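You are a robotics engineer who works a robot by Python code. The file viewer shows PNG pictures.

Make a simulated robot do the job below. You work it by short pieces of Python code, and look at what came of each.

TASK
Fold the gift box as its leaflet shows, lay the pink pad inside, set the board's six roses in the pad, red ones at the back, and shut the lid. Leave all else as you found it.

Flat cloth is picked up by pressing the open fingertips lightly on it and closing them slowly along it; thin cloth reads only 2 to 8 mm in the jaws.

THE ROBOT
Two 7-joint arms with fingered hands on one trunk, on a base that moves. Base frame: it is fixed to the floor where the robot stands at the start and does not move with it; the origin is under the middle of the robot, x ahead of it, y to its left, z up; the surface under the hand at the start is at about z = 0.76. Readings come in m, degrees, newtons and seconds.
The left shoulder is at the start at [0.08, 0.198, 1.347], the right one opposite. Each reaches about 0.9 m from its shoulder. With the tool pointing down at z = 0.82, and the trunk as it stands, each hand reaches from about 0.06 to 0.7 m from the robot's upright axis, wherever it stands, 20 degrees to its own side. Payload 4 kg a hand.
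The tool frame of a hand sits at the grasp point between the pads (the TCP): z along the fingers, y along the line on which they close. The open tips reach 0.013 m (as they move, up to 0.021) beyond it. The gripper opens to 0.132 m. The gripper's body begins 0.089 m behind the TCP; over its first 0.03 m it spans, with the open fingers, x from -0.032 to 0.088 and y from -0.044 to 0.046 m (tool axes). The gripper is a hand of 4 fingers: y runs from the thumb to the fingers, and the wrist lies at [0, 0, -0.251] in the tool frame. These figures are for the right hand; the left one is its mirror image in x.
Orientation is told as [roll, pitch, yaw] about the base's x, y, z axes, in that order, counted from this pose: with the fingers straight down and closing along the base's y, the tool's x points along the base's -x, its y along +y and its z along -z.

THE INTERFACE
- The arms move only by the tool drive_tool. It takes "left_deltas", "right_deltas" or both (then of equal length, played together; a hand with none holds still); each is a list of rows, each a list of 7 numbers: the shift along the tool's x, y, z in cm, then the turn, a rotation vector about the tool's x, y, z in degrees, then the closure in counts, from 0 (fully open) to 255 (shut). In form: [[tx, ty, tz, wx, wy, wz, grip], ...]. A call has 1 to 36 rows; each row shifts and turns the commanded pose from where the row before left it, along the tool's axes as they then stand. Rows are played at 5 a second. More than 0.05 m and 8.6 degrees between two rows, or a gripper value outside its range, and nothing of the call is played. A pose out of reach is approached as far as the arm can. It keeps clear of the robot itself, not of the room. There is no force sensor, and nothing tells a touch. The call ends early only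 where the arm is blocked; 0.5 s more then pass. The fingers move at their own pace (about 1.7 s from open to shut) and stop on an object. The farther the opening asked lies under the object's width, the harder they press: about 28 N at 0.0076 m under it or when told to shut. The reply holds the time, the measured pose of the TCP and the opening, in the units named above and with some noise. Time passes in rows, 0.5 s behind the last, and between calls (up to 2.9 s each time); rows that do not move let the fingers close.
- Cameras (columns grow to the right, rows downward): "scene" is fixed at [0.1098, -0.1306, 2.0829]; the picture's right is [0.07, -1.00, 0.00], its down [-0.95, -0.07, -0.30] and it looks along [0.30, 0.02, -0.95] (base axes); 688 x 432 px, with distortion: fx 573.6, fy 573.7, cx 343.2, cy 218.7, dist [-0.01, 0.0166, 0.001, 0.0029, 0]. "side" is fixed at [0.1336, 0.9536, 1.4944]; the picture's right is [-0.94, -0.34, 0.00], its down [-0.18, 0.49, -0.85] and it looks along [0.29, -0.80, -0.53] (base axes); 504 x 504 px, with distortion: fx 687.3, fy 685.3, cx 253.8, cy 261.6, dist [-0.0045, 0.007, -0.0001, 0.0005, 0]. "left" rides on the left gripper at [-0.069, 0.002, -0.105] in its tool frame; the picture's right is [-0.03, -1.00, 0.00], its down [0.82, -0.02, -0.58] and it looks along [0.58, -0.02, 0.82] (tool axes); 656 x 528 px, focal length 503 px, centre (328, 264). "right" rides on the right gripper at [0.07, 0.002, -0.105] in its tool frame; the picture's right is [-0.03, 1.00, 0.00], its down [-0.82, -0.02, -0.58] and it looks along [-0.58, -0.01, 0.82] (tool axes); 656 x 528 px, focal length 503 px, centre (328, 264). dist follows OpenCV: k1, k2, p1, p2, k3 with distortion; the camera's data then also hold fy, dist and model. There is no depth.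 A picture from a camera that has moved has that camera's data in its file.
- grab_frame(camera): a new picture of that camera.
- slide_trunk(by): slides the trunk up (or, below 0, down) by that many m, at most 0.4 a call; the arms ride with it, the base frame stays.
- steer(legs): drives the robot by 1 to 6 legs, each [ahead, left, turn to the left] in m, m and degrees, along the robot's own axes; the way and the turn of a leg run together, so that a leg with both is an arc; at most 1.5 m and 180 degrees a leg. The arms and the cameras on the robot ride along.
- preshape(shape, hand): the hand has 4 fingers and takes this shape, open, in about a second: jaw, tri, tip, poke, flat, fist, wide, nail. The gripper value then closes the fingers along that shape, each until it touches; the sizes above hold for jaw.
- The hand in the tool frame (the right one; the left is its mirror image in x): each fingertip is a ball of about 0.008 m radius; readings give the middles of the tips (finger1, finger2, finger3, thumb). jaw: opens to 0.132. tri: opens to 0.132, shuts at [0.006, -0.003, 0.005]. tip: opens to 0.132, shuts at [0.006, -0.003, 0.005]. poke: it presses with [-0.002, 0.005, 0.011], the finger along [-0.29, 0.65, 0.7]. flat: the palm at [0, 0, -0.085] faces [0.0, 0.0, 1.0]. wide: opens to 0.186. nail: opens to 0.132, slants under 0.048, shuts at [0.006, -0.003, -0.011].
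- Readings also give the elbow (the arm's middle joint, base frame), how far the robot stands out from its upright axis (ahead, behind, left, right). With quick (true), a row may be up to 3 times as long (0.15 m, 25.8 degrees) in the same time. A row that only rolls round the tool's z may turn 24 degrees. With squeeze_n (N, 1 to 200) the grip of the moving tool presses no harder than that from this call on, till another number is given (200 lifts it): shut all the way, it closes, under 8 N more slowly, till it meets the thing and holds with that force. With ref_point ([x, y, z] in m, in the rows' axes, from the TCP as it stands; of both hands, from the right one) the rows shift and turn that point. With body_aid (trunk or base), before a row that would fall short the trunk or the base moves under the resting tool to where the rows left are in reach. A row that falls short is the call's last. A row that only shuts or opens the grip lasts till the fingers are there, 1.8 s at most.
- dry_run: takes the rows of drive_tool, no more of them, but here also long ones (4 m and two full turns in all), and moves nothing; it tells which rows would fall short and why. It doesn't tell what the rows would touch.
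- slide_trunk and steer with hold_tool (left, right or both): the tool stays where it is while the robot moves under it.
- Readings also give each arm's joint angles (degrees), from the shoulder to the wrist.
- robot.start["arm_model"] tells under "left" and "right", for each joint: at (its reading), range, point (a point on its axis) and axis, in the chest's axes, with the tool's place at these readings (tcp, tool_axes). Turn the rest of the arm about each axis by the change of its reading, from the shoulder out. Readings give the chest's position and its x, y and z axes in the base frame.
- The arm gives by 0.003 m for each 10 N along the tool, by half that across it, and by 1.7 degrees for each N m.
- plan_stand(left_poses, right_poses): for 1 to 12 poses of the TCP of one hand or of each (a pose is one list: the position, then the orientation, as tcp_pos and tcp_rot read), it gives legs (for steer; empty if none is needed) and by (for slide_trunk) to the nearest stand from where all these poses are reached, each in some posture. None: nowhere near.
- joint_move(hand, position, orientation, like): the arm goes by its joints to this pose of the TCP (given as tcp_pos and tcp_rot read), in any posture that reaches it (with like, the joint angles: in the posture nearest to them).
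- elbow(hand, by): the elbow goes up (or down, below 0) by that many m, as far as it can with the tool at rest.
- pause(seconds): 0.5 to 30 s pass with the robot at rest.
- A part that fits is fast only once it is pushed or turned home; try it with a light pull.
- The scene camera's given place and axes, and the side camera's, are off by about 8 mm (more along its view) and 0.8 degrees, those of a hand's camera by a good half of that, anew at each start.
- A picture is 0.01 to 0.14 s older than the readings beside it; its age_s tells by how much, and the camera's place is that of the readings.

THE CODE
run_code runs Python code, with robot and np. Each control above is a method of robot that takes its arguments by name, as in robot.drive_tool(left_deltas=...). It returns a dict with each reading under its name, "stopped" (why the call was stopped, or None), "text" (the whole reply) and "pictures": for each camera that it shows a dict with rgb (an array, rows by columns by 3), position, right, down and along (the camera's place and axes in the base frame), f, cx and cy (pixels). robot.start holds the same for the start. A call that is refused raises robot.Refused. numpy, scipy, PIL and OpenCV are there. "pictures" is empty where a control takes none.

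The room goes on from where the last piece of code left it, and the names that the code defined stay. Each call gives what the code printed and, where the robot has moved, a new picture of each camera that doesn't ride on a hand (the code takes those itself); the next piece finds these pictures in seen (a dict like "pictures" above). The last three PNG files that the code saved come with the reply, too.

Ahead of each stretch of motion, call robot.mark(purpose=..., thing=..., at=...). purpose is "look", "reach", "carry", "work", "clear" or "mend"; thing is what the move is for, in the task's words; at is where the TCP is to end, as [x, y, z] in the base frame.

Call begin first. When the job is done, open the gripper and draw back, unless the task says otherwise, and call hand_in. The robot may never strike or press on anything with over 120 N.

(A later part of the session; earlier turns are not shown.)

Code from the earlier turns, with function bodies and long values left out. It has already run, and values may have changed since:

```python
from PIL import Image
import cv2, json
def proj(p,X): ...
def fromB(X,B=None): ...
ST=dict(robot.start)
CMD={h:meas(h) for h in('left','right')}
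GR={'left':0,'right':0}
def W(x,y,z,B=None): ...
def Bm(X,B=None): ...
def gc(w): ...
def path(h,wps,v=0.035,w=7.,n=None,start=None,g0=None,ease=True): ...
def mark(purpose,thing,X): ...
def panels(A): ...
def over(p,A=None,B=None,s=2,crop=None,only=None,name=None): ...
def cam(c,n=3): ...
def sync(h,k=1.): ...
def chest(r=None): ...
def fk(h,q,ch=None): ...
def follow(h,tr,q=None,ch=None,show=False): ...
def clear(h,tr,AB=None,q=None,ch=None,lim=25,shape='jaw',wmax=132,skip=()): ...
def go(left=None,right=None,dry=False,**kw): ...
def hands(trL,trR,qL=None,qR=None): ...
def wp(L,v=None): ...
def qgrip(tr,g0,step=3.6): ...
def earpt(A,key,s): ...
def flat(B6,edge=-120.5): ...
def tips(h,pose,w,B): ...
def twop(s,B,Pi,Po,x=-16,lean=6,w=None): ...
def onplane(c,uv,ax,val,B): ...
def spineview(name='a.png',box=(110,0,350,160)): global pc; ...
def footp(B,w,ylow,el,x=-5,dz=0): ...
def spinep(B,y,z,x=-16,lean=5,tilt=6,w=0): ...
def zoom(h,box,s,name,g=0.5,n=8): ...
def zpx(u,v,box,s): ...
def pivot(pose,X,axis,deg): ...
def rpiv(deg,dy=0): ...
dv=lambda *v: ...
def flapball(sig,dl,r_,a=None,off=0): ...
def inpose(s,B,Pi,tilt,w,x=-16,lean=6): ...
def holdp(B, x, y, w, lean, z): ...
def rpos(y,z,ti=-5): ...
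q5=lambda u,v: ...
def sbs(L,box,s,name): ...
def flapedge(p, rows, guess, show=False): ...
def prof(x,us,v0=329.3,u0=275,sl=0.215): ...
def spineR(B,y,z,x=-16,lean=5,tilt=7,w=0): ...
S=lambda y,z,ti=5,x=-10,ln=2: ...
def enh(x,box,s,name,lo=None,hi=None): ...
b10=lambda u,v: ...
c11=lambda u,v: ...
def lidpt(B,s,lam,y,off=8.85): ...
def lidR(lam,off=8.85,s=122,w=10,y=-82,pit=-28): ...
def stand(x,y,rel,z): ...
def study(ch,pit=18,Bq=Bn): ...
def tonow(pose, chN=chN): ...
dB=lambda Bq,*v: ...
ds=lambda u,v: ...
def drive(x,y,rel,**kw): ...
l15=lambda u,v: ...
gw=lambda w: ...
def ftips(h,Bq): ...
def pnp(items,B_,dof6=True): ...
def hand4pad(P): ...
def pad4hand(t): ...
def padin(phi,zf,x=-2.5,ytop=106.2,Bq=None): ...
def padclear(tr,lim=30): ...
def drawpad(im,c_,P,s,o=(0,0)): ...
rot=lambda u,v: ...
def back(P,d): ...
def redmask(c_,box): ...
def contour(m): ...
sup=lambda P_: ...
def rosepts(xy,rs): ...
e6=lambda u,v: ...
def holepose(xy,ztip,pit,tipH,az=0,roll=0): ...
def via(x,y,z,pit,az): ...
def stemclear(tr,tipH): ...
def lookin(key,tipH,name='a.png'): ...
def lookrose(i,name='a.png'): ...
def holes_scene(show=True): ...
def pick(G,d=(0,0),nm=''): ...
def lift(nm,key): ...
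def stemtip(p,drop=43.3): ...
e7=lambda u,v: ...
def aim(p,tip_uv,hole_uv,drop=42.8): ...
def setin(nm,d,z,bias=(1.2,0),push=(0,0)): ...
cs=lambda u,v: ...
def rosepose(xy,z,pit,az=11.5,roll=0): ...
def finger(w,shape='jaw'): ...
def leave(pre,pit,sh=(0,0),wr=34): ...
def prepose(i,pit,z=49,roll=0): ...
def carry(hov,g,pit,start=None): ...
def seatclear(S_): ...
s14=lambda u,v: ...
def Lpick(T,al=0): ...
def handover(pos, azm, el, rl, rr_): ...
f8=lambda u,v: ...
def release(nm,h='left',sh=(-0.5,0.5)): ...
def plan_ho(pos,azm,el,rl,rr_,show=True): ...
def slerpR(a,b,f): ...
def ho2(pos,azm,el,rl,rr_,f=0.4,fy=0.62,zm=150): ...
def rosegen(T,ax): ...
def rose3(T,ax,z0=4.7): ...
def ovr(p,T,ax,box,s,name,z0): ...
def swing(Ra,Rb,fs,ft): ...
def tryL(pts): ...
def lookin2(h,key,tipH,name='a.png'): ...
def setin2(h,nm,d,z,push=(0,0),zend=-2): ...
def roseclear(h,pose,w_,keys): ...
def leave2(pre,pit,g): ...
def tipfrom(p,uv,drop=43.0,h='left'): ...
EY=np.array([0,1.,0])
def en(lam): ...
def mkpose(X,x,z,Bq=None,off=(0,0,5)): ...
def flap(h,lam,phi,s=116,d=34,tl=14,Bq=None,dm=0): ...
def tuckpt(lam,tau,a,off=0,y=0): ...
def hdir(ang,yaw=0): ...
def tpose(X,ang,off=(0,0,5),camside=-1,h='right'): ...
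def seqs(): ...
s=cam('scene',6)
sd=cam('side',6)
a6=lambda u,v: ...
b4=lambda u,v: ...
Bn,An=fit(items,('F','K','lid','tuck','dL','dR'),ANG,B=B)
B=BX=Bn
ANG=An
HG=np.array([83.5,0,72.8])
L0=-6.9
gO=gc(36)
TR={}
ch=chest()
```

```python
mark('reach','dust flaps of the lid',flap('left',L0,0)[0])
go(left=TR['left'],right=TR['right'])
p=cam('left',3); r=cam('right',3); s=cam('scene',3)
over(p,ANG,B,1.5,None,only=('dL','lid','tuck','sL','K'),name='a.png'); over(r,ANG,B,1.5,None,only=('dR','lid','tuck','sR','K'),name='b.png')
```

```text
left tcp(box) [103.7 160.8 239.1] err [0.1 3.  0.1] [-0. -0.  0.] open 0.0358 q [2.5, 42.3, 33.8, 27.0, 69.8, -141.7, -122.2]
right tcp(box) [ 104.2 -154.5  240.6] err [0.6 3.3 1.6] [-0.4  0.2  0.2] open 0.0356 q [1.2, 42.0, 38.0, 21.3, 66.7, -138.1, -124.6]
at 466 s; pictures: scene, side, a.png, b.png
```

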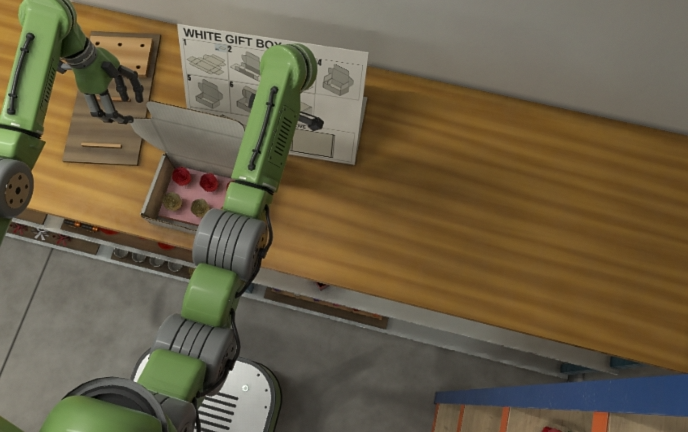

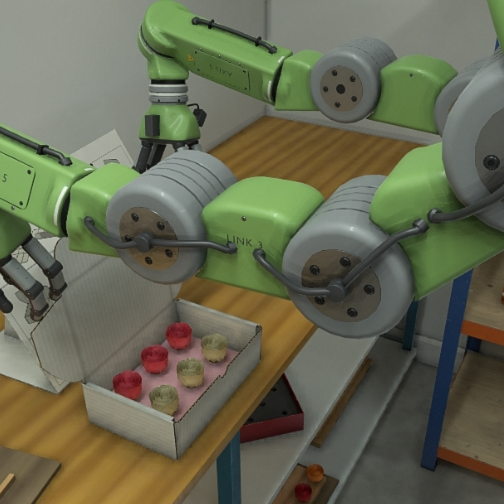

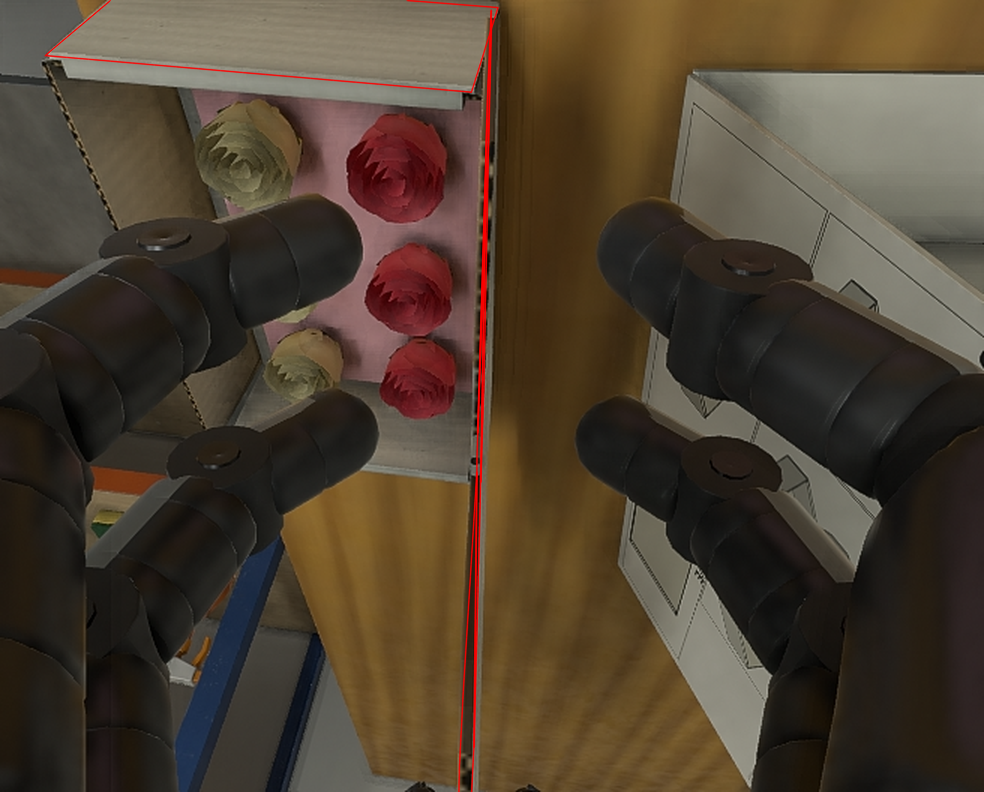

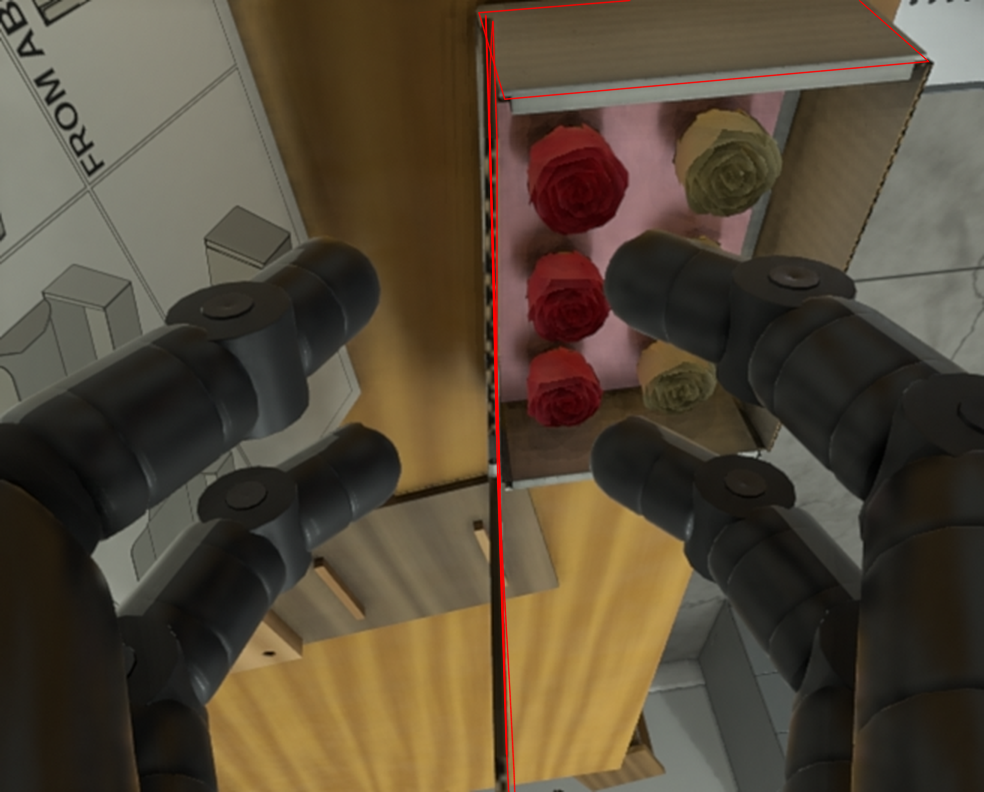

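```python
sync('left'); sync('right')
GL=flap('left',L0,0,dm=-0.2); GRr=flap('right',L0,0,dm=-0.4)
tl=path('left',wp([GL+(gO,)],0.014),n=5); tr=path('right',wp([GRr+(gO,)],0.014),n=5)
tl=[t[:2]+(gO if i<2 else gc(22),) for i,t in enumerate(tl)]; tr=[t[:2]+(gO if i<2 else gc(22),) for i,t in enumerate(tr)]
go(left=tl,right=tr)
p=cam('left',2); r=cam('right',2)
over(p,ANG,B,1.5,None,only=('dL','lid','tuck','sL','K'),name='a.png'); over(r,ANG,B,1.5,None,only=('dR','lid','tuck','sR','K'),name='b.png')
print(ftips('left',B),ftips('right',B))
```

```text
left tcp(box) [ 97.4 144.8 192.7] err [-0.8 -1.4 -0.1] [ 0.1 -0.   0. ] open 0.0225 q [1.1, 40.0, 28.3, 31.3, 64.6, -134.7, -126.8]
right tcp(box) [  98.1 -147.7  192.4] err [-0.3 -1.5 -0.3] [-0.4  0.2  0.2] open 0.0214 q [0.6, 39.3, 32.7, 25.7, 62.0, -131.6, -129.4]
[[ 77.3 160.9 186.3]
 [ 78.2 126.4 194.9]
 [116.7 126.1 189.9]
 [115.  161.7 180.8]] [[  77.5 -164.   185.5]
 [  79.7 -129.6  193.4]
 [ 117.5 -129.5  189.7]
 [ 115.  -165.6  180.3]]
at 468 s; pictures: scene, side, a.png, b.png
```

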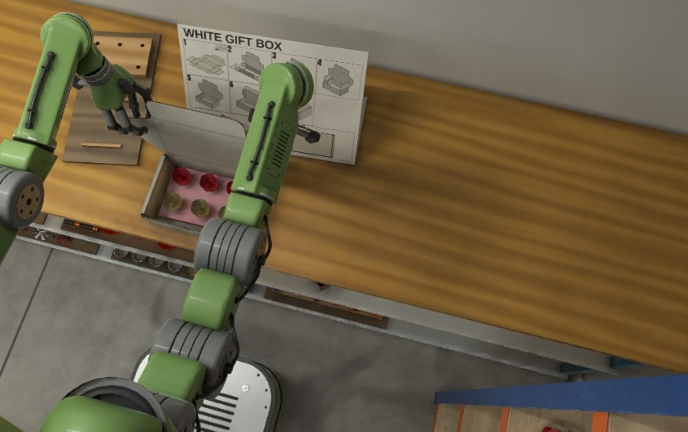

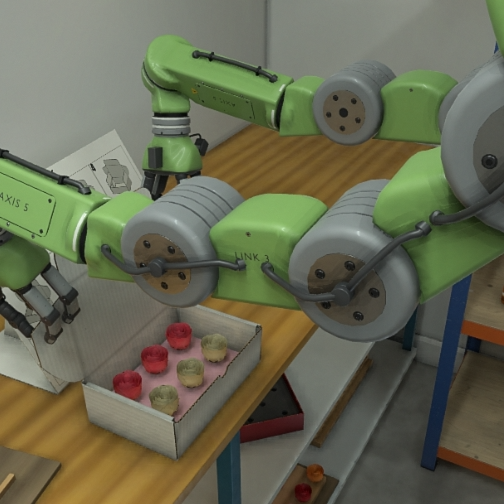

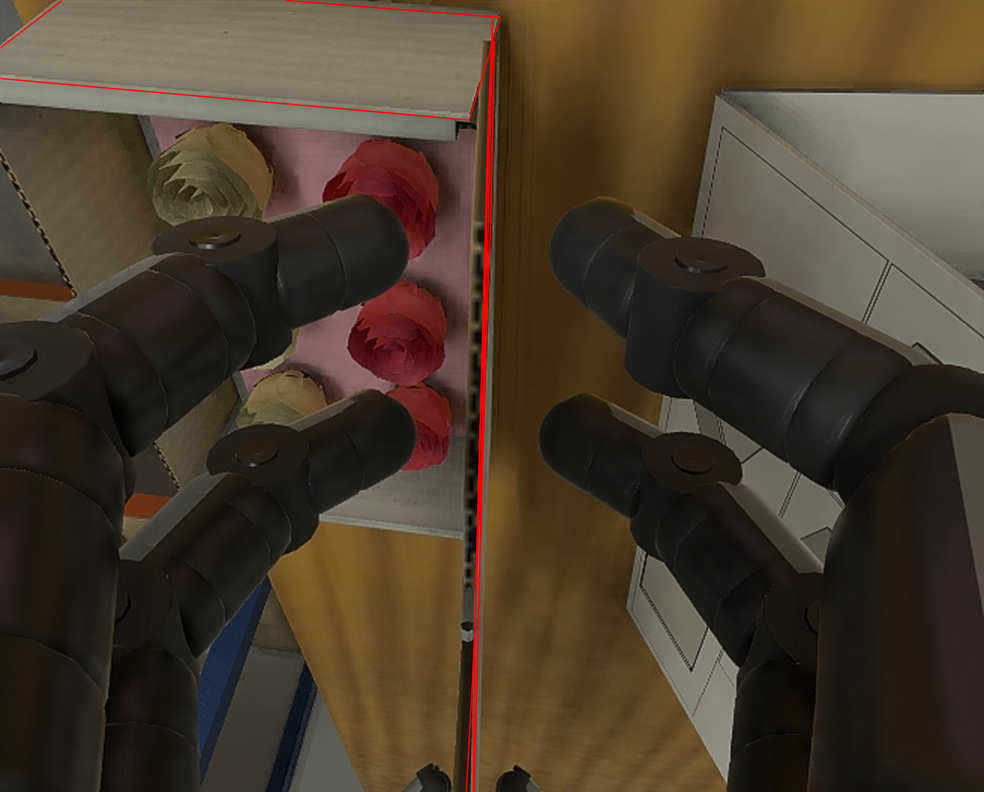

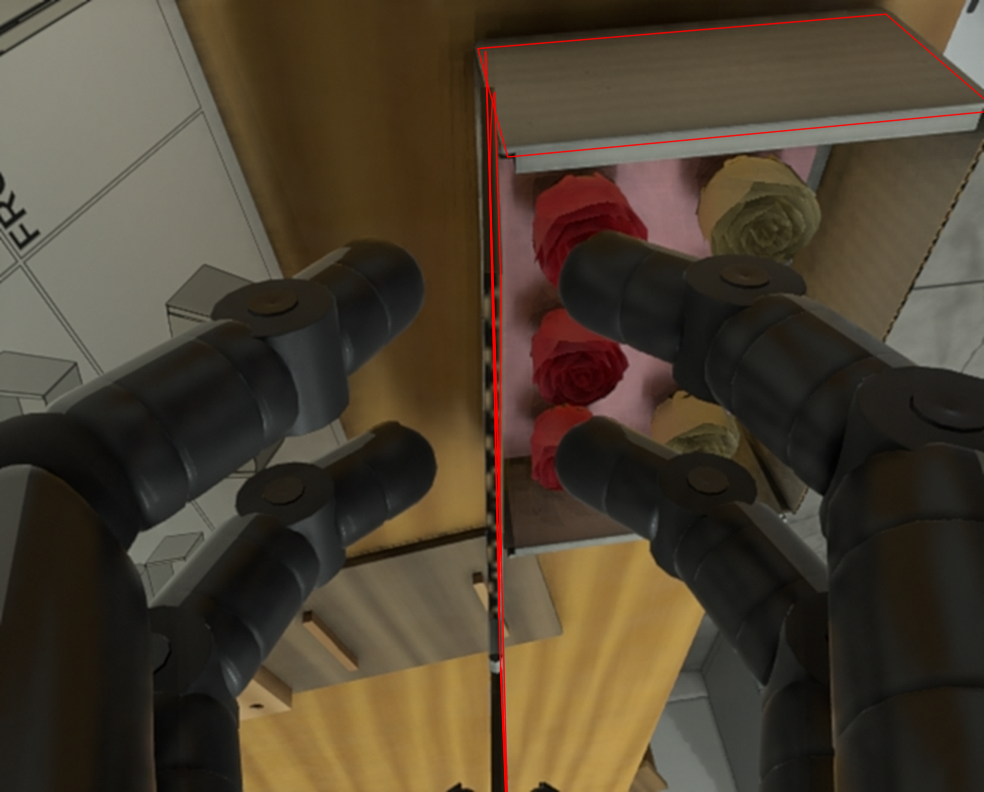

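```python
Pq=panels(ANG)
for c,k,nm in((p,'dL','a.png'),(r,'dR','b.png')):
    X=fromB(np.array([Pq[k][4],Pq[k][5],Pq[k][6],Pq['lid'][2 if k=='dL' else 3],Pq['tuck'][1 if k=='dL' else 0]])/1000,B); uv=proj(c,X); print(k,uv.round(1))
    im=c['rgb'].astype(float); im=np.clip(im*1.8,0,255).astype('uint8')
    out=[]
    for j in (0,1,2):
        u0=int(uv[j,0])-20; v0=max(0,int(uv[j,1])-35+(15 if j==2 else 0)); t=np.array(Image.fromarray(im[v0:v0+70,u0:u0+40]).resize((320,560),Image.BICUBIC))
        for a in uv:
            b=(a+0.5-[u0,v0])*8-0.5; cv2.line(t,(int(b[0])+30,int(b[1])),(int(b[0])+80,int(b[1])),(0,255,255),1)
        out.append(t)
    Image.fromarray(np.hstack(out)).save(nm)
```

```text
dL [[329.1  27.1]
 [326.6 148.8]
 [316.9 389.6]
 [316.2 414.5]
 [316.1 423.9]]
dR [[329.2  61. ]
 [333.4 186.1]
 [332.4 411.3]
 [332.9 435.9]
 [333.3 444.6]]
at 468 s; pictures: a.png, b.png
```

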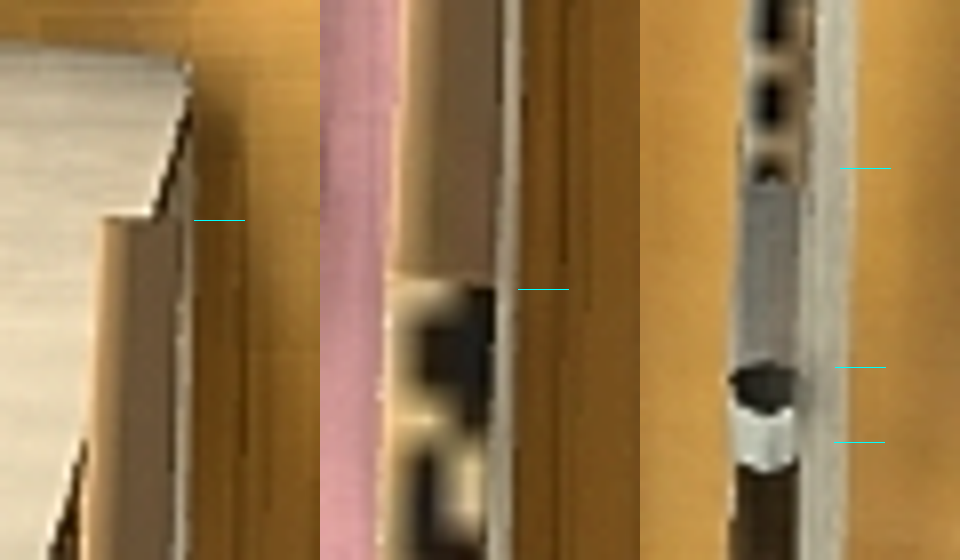

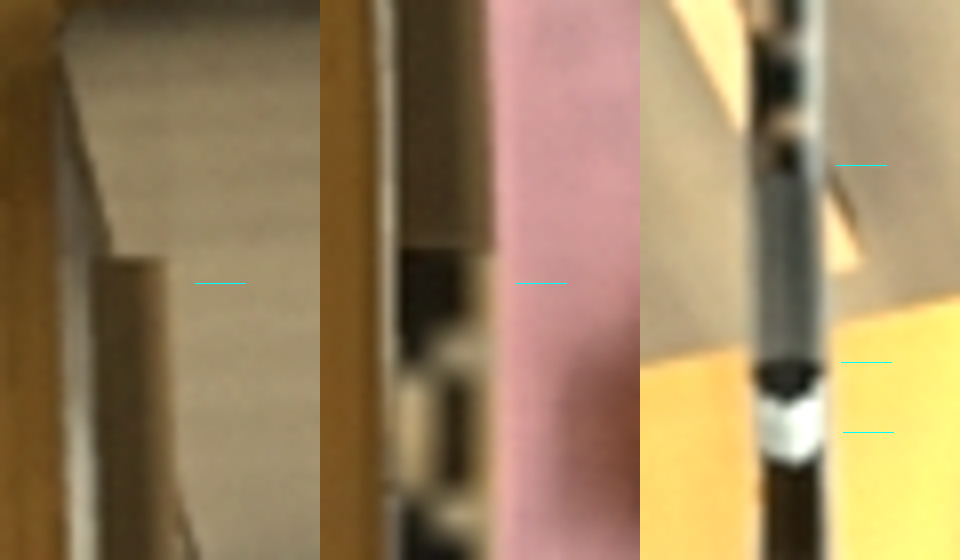

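```python
sync('left'); sync('right')
go(left=[CMD['left']+(255,)],right=[CMD['right']+(255,)],squeeze_n=14)
print(ST['left_fingertips'],ST['right_fingertips'])
P0={h:CMD[h] for h in CMD}; e0,n0=en(L0)
CR={'left':HG+116*e0+110.8*EY+1.0*n0,'right':HG+116*e0-111.3*EY-0.6*n0}; HH={'left':HG+[-1.0,0,0],'right':HG+[0.6,0,0]}
def fl2(h,lam,phi,dy=0,dx=0):
    sg=1 if h=='left' else -1
    a=pivot(P0[h],W(*CR[h],B),B[1]@e0,sg*phi)
    a=pivot(a,W(*HH[h],B),B[1]@EY,-(lam-L0))
    return (a[0]+dv(dx,sg*dy,0),a[1])
for h in CMD: print(h,Bm(fl2(h,50,100)[0],B),Bm(flap(h,50,100)[0],B))
ph=[2,6,12,19,26,33,40,47,54,61,68,75,82,89,95,99,100]
tl=[fl2('left',L0,a)+(255,) for a in ph]; tr=[fl2('right',L0,a)+(255,) for a in ph]
go(left=tl,right=tr,dry=True)
```

```text
left tcp(box) [ 97.2 144.6 192.5] err [-0.2 -0.2 -0.2] [-0.   0.1 -0. ] open 0.0001 q [1.1, 39.9, 28.3, 31.3, 64.6, -134.7, -126.8]
right tcp(box) [  98.  -147.6  192.3] err [-0.1  0.1 -0.1] [-0.3  0.2  0.2] open 0.0002 q [0.5, 39.3, 32.7, 25.8, 62.1, -131.6, -129.4]
[[-0.0183, 0.0078, 0.005], [0.0178, 0.0072, 0.0047], [0.0176, -0.0064, 0.0051], [-0.0182, -0.0064, 0.0042]] [[0.0179, 0.0058, 0.0051], [-0.0174, 0.0066, 0.0053], [-0.0177, -0.0072, 0.004], [0.0191, -0.0064, 0.0034]]
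left [-31.6 105.3 124.7] [-31.4 104.9 123.9]
right [ -31.1 -104.6  122.8] [ -31.4 -104.9  123.9]
dry 17 every row is in reach
left fingertips at the last pose, as now bent (base frame): [[0.587, 0.331, 0.952], [0.623, 0.331, 0.957], [0.622, 0.344, 0.957], [0.586, 0.344, 0.954]]
right fingertips at the last pose, as now bent (base frame): [[0.554, 0.142, 0.951], [0.588, 0.131, 0.956], [0.584, 0.118, 0.956], [0.549, 0.13, 0.952]]
at 470 s; pictures: scene, side
```

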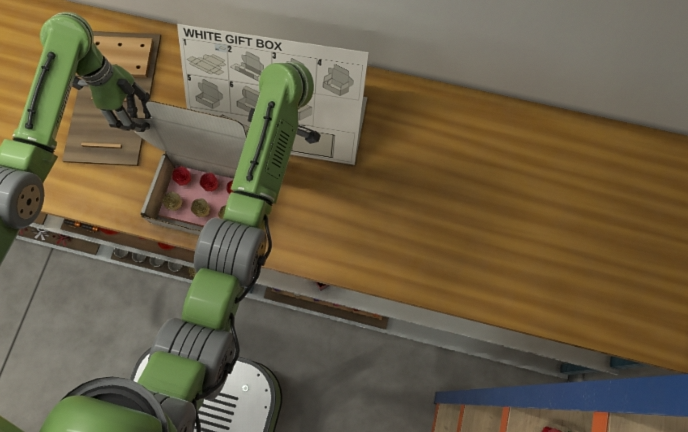

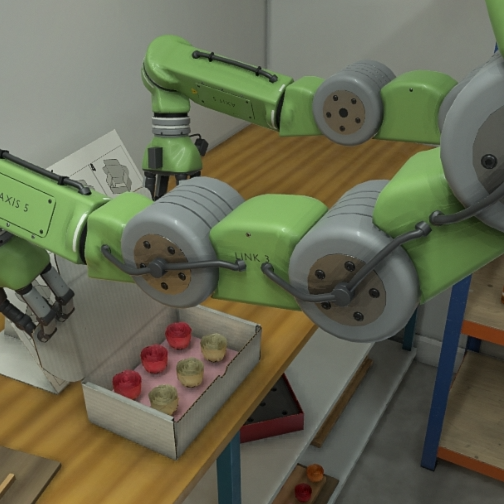

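```python
mark('work','dust flaps of the lid',tl[-1][0])
go(left=tl,right=tr); print(ST['stopped'],ST['left_fingertips'],ST['right_fingertips'])
p=cam('left',3); r=cam('right',3); s=cam('scene',3); sd=cam('side',3)
A1=dict(ANG,dL=100,dR=100)
over(p,A1,B,1.5,None,only=('dL','lid','tuck','sL','bL','K'),name='a.png'); over(r,A1,B,1.5,None,only=('dR','lid','tuck','sR','bR','K'),name='b.png'); over(sd,A1,B,3,(0,175,300,480),name='c.png')
```

```text
left tcp(box) [ 64.2 104.7 196.6] err [ 0.5 -0.6 -0.2] [-0.   0.1  0. ] open 0.0001 q [-11.4, 10.0, 60.6, 37.1, 41.1, -126.7, -24.6]
right tcp(box) [  61.9 -104.3  196.5] err [-1.2  0.2 -0.1] [ 0.1 -0.   0.2] open 0.0002 q [-12.4, 8.5, 67.3, 29.1, 38.1, -121.9, -26.9]
None [[-0.0183, 0.0055, 0.0051], [0.0181, 0.0076, 0.0049], [0.0177, -0.0048, 0.0047], [-0.018, -0.0063, 0.0052]] [[0.0175, 0.0065, 0.0039], [-0.0178, 0.0073, 0.0054], [-0.0177, -0.0072, 0.004], [0.0191, -0.0064, 0.0034]]
at 474 s; pictures: scene, side, a.png, b.png, c.png
```

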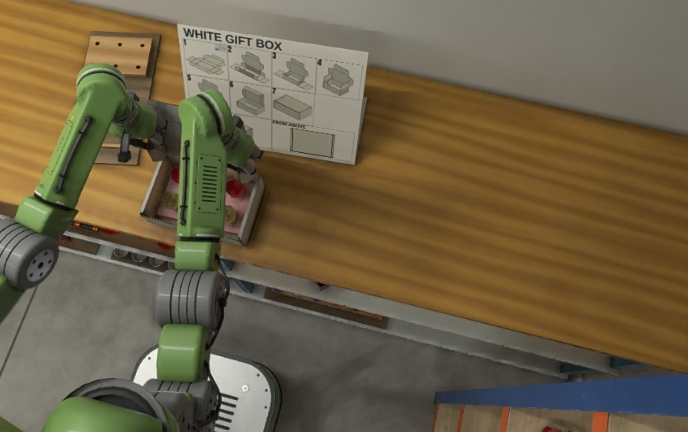

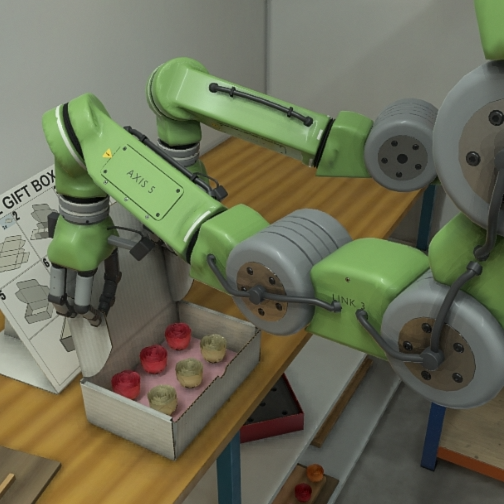

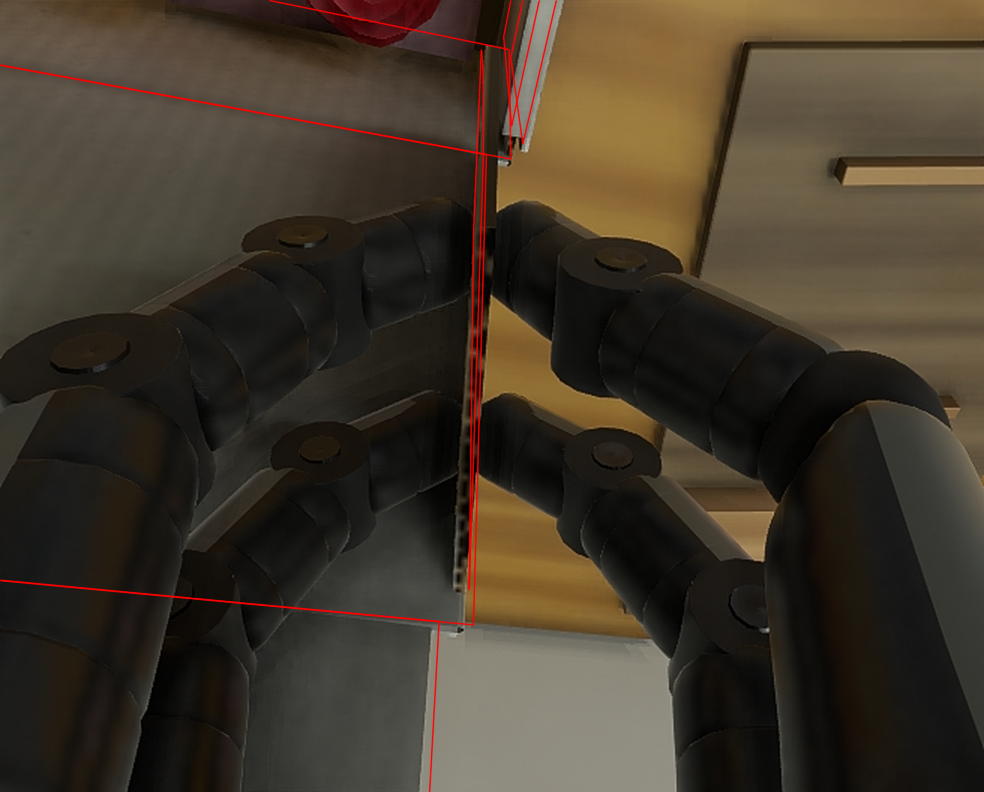

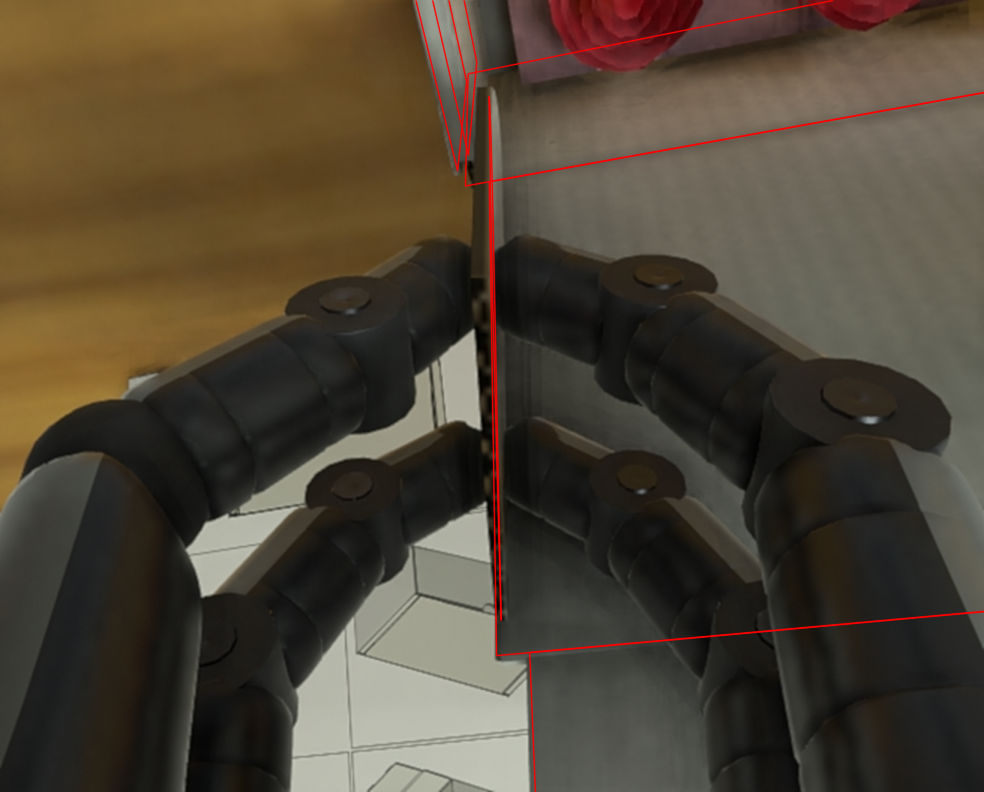

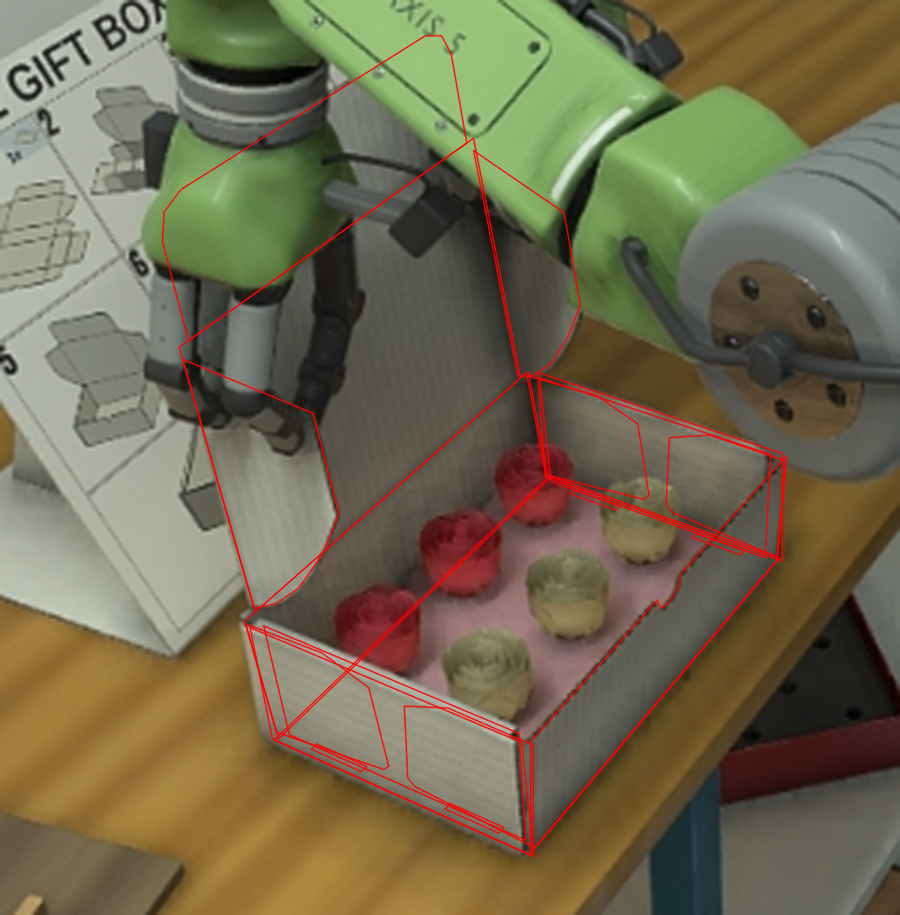

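```python
for h in HH: HH[h]=HH[h]+[1.2,0,0]
ls=[-5.5,-2,3,9,15,21,27,32,35,36]
tl=[fl2('left',a,100)+(255,) for a in ls]; tr=[fl2('right',a,100)+(255,) for a in ls]
mark('work','lid',tl[-1][0])
go(left=tl,right=tr); print(ST['stopped'],ST['left_fingertips'],ST['right_fingertips'])
p=cam('left',3); r=cam('right',3); s=cam('scene',3); sd=cam('side',3)
A1=dict(ANG,dL=97,dR=97,lid=36+6.5)
over(p,A1,B,1.5,None,only=('dL','lid','tuck','sL','bL','K'),name='a.png'); over(r,A1,B,1.5,None,only=('dR','lid','tuck','sR','bR','K'),name='b.png'); over(sd,A1,B,3,(0,175,300,480),only=('dL','lid','tuck','sL','F','dR'),name='c.png')
```

```text
left tcp(box) [-13.6 105.1 151.5] err [ 1.8 -0.1  1.5] [-0.2 -0.   0. ] open 0.0001 q [-21.6, -37.8, 49.7, 89.7, -4.5, -66.4, -34.5]
right tcp(box) [ -18.2 -104.3  148.7] err [-2.9  0.3  0.3] [-0.1  0.1  0.3] open 0.0002 q [-22.8, -43.5, 59.6, 82.2, -7.0, -63.1, -33.6]
None [[-0.0183, 0.0055, 0.0051], [0.0181, 0.0076, 0.0049], [0.0177, -0.0048, 0.0047], [-0.018, -0.0063, 0.0052]] [[0.0175, 0.0065, 0.0039], [-0.0178, 0.0073, 0.0054], [-0.0177, -0.0072, 0.004], [0.0191, -0.0064, 0.0034]]
at 477 s; pictures: scene, side, a.png, b.png, c.png
```

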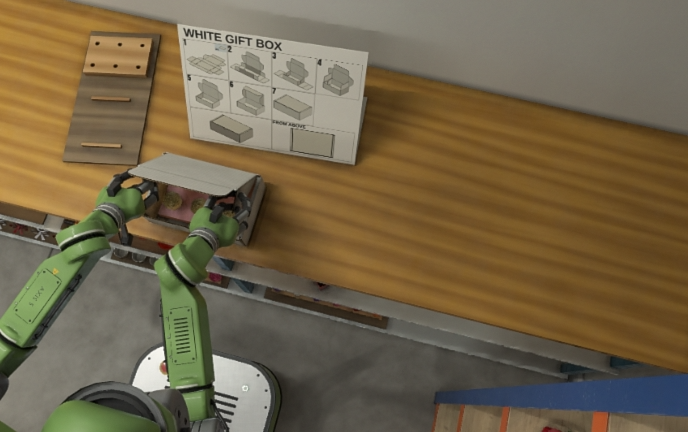

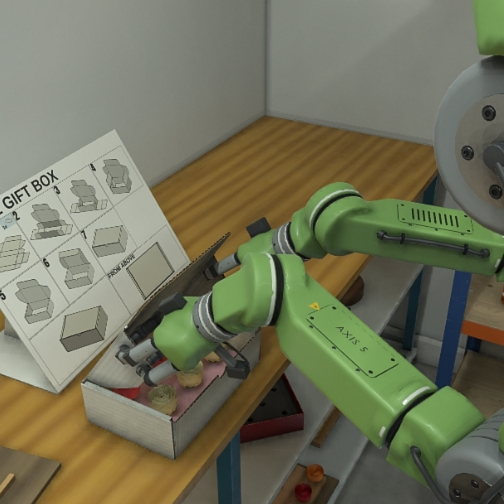

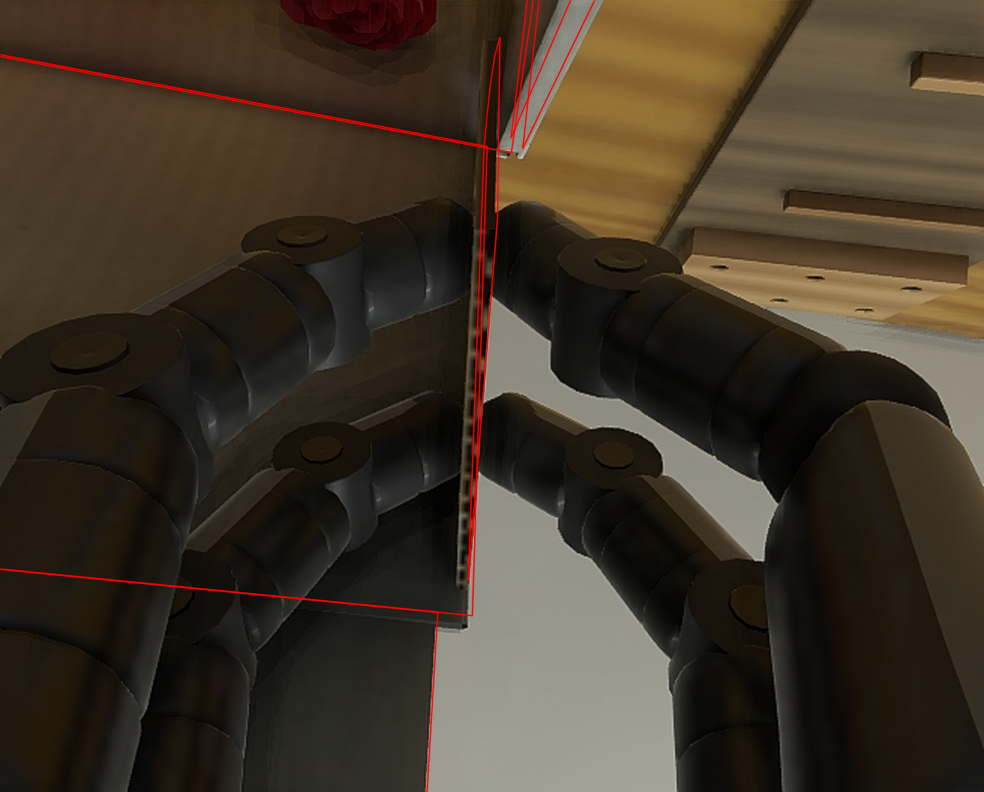

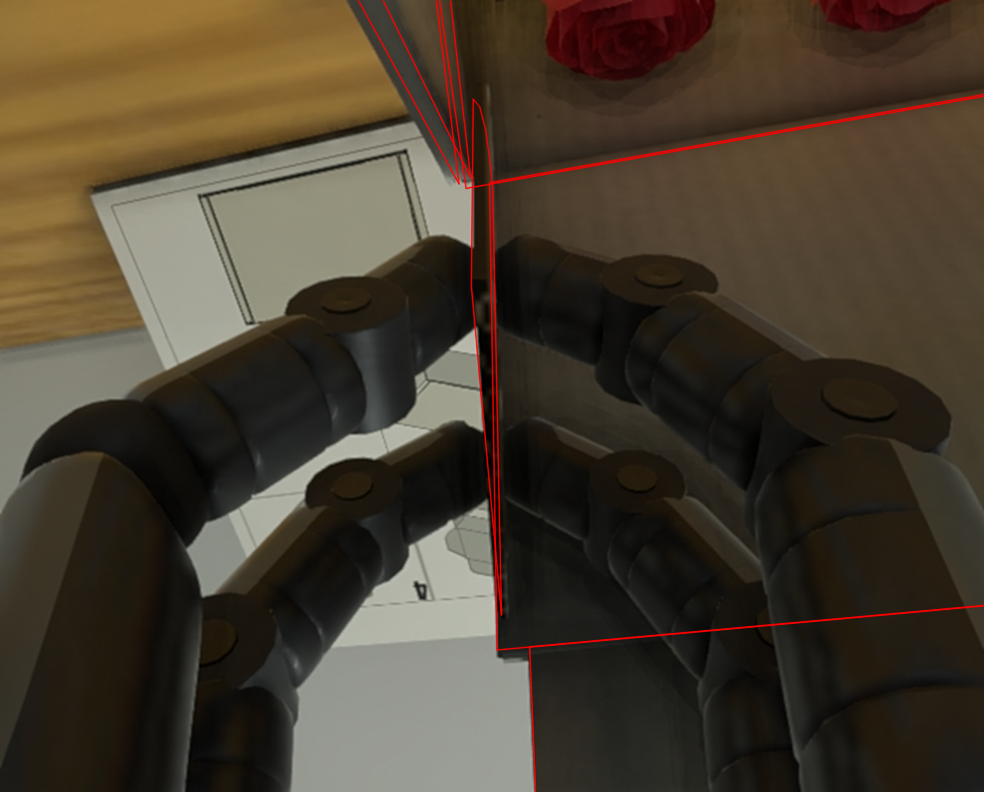

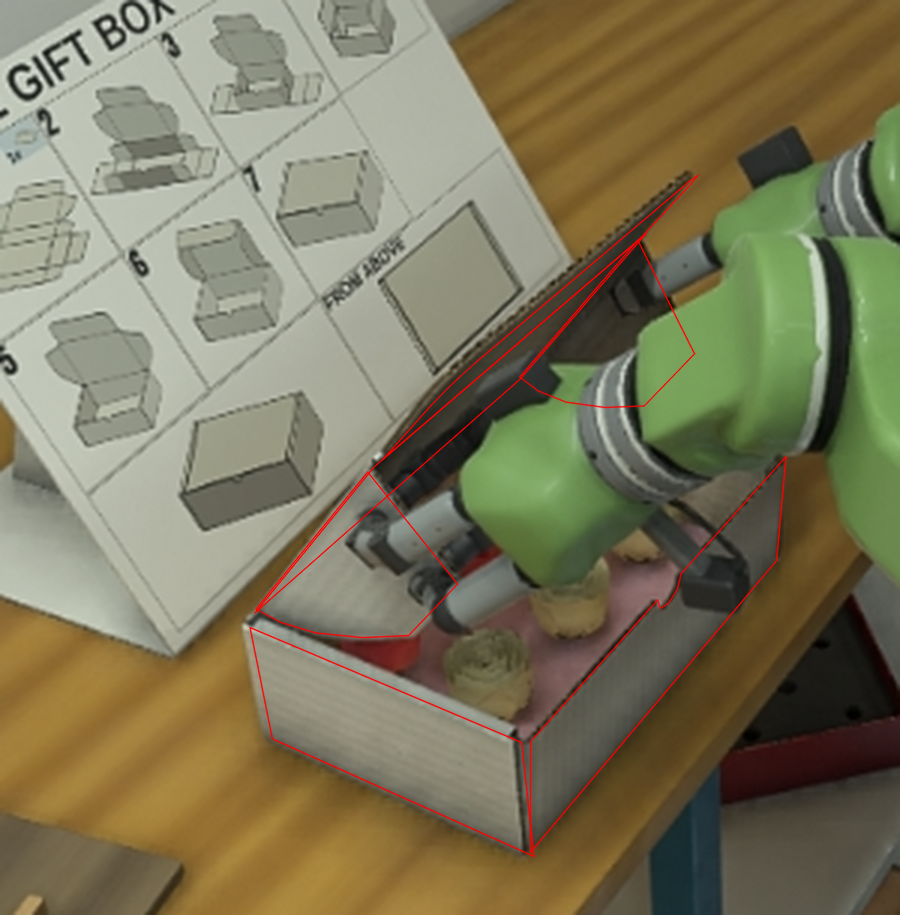

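```python
Ls=[(38,100,.1),(42,100,.3),(46.5,100,.55),(50.5,98.5,.8),(53.5,96.5,.95),(55.3,94.5,1),(56,93,1)]
tl=[fl2('left',a,b,dx=-1.2*f)+(255,) for a,b,f in Ls]; tr=[fl2('right',a,b,dx=2.6*f)+(255,) for a,b,f in Ls]
AB=[(dict(ANG,dL=b,dR=b,lid=a+6.5),B) for a,b,f in Ls]
clear('left',tl,AB,lim=25,skip=('dL','eFL','eKL','lid','tuck')); clear('right',tr,AB,lim=25,skip=('dR','eFR','eKR','lid','tuck')); print(hands(tl,tr))
go(left=tl,right=tr); print(ST['stopped'],ST['left_fingertips'],ST['right_fingertips'])
p=cam('left',3); r=cam('right',3); s=cam('scene',3); sd=cam('side',3)
A1=dict(ANG,dL=90,dR=90,lid=56+6.5)
over(p,A1,B,1.5,None,only=('dL','lid','tuck','sL','bL','K'),name='a.png'); over(r,A1,B,1.5,None,only=('dR','lid','tuck','sR','bR','K'),name='b.png'); over(sd,A1,B,3,(0,175,300,480),only=('dL','lid','tuck','sL','F','dR'),name='c.png')
```

```text
left maxerr 0.1 at 2 margins [ 81.  27.  47.  56. 112. 101. 139.] end [-26. -37.  28.  91. -52. -33. -11.] maxstep 10.0
   {'sL/tip': (11, 6), 'bL/tip': (11, 6), 'sL/fing': (18, 6), 'bL/fing': (20, 5)}
right maxerr 0.1 at 2 margins [ 81.  22.  37.  62. 109. 105. 140.] end [-26. -39.  36.  85. -55. -32.  -9.] maxstep 10.0
   {'bR/tip': (8, 6), 'sR/tip': (9, 6), 'sR/fing': (16, 6), 'bR/fing': (18, 6), 'F/fing': (24, 6)}
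(76, 0, 'wrist', 'wrist')
left tcp(box) [-36.4 108.5 111. ] err [ 0.9 -0.9 -0.1] [-0.2 -0.2  0.3] open 0.0001 q [-25.3, -37.0, 28.3, 91.5, -52.3, -33.0, -11.7]
right tcp(box) [ -35.6 -107.9  109.6] err [-2.9  1.   0.6] [-0.1 -0.1  0.4] open 0.0002 q [-26.2, -40.3, 36.1, 85.3, -55.2, -32.4, -8.9]
None [[-0.0183, 0.0055, 0.0051], [0.0181, 0.0076, 0.0049], [0.0177, -0.0048, 0.0047], [-0.018, -0.0063, 0.0052]] [[0.0175, 0.0065, 0.0039], [-0.0178, 0.0073, 0.0054], [-0.0179, -0.0059, 0.0047], [0.0191, -0.0064, 0.0034]]
at 479 s; pictures: scene, side, a.png, b.png, c.png
```

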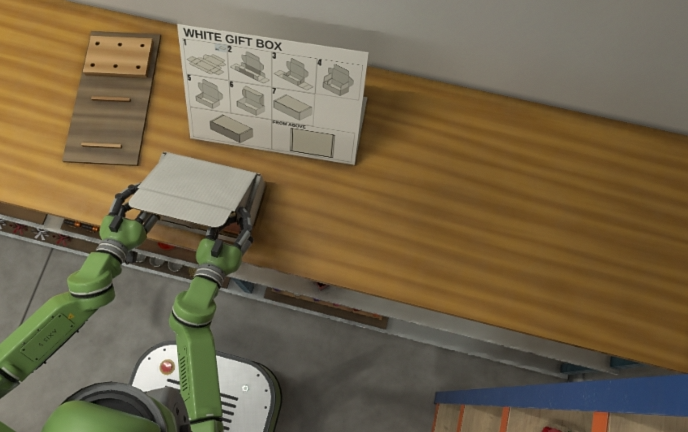

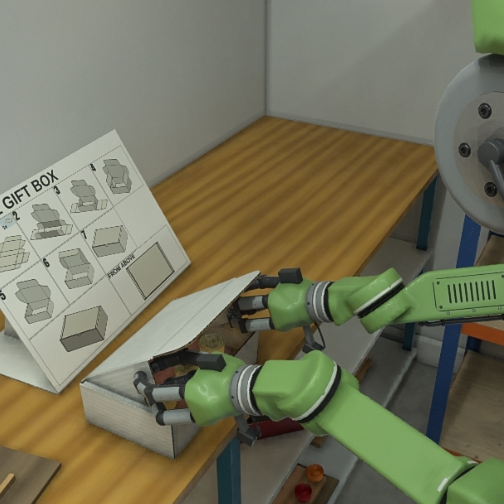

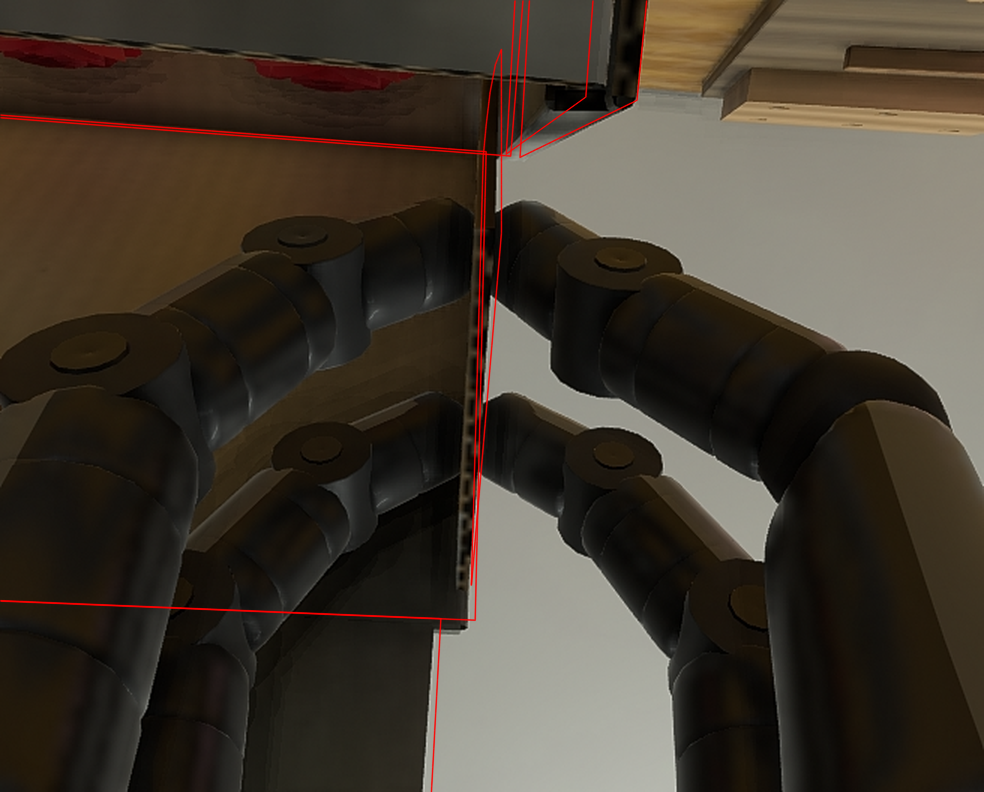

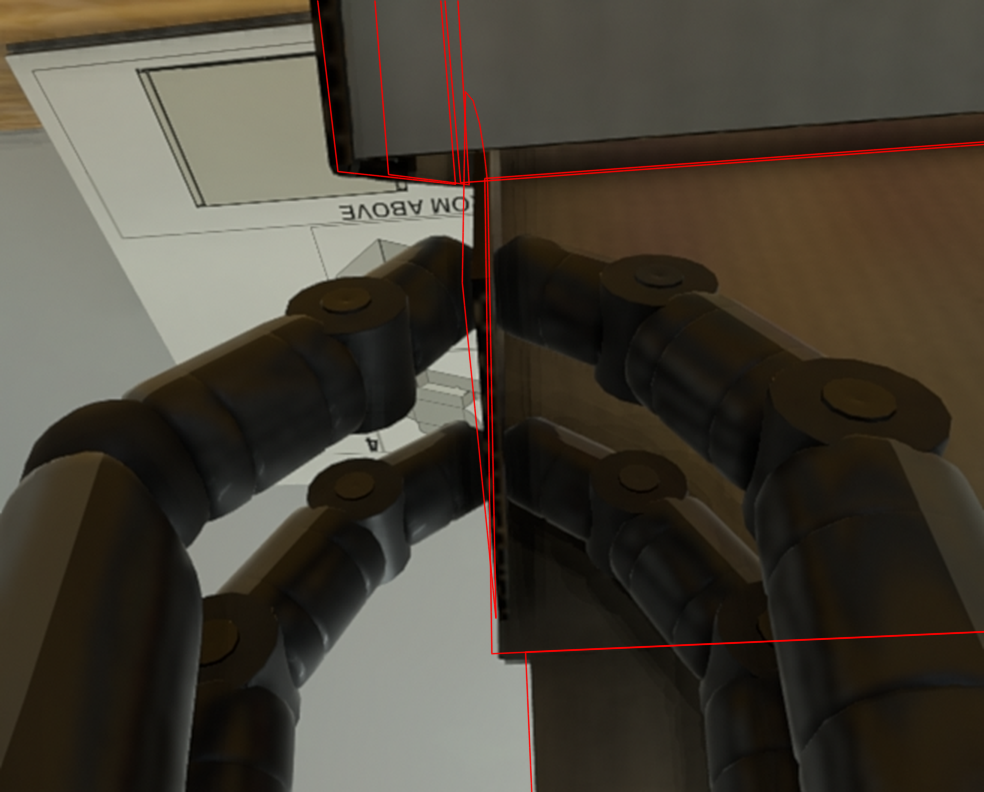

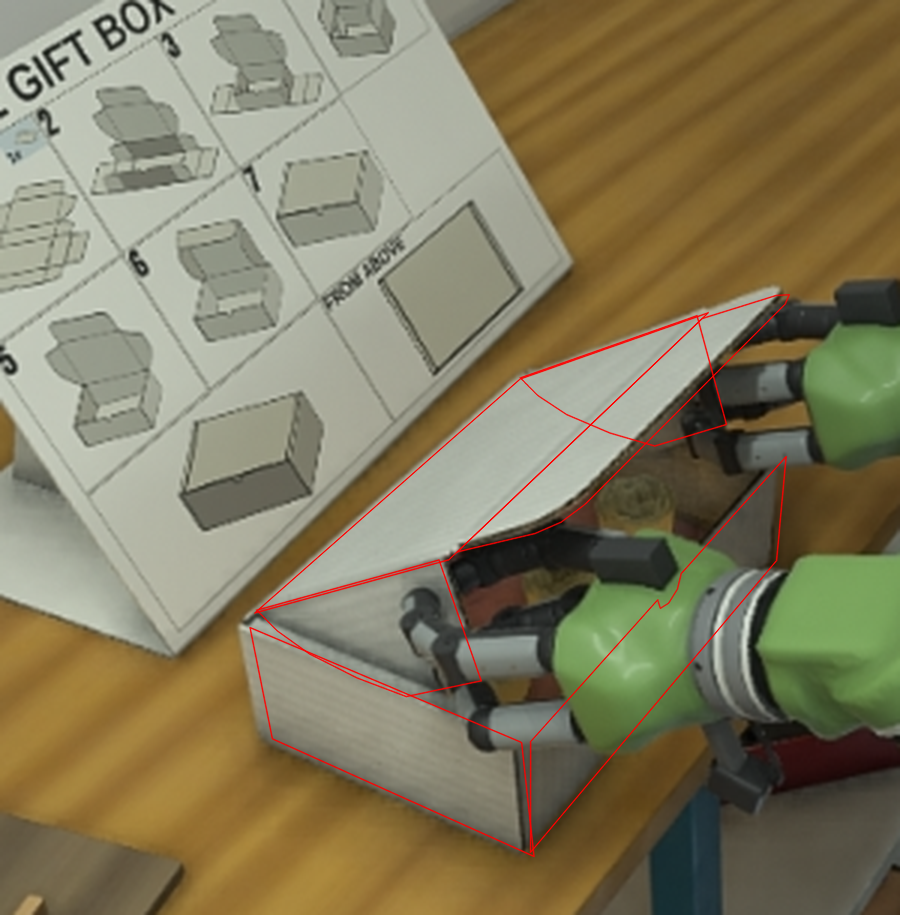

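```python
gO=gc(24); mark('clear','dust flaps of the lid',back(CMD['left'],30)[0])
tl=[CMD['left']+(gO,)]+[back(CMD['left'],d_)+(gO,) for d_ in (2,9,20,32)]; tr=[CMD['right']+(gO,)]+[back(CMD['right'],d_)+(gO,) for d_ in (2,9,20,32)]
go(left=tl,right=tr)
p=cam('left',3); r=cam('right',3); s=cam('scene',4); sd=cam('side',4)
over(p,A1,B,1.5,None,only=('dL','lid','tuck','sL','bL','K'),name='a.png'); over(s,A1,B,5,(110,120,310,260),only=('dR','lid','tuck','sR','sL','K'),name='b.png'); over(sd,A1,B,3,(0,175,300,480),only=('dL','lid','tuck','sL','F','dR'),name='c.png')
```

```text
left tcp(box) [-66.3 108.5 122.9] err [ 1.  -0.5  0.8] [-0.2 -0.   0. ] open 0.0246 q [-29.5, -42.1, 28.2, 97.1, -53.2, -37.6, -7.4]
right tcp(box) [ -65.1 -107.6  117.6] err [-2.2  1.  -2.3] [0.1 0.1 0.2] open 0.0248 q [-30.4, -44.9, 35.5, 90.7, -56.3, -36.9, -4.3]
at 482 s; pictures: scene, side, a.png, b.png, c.png
```

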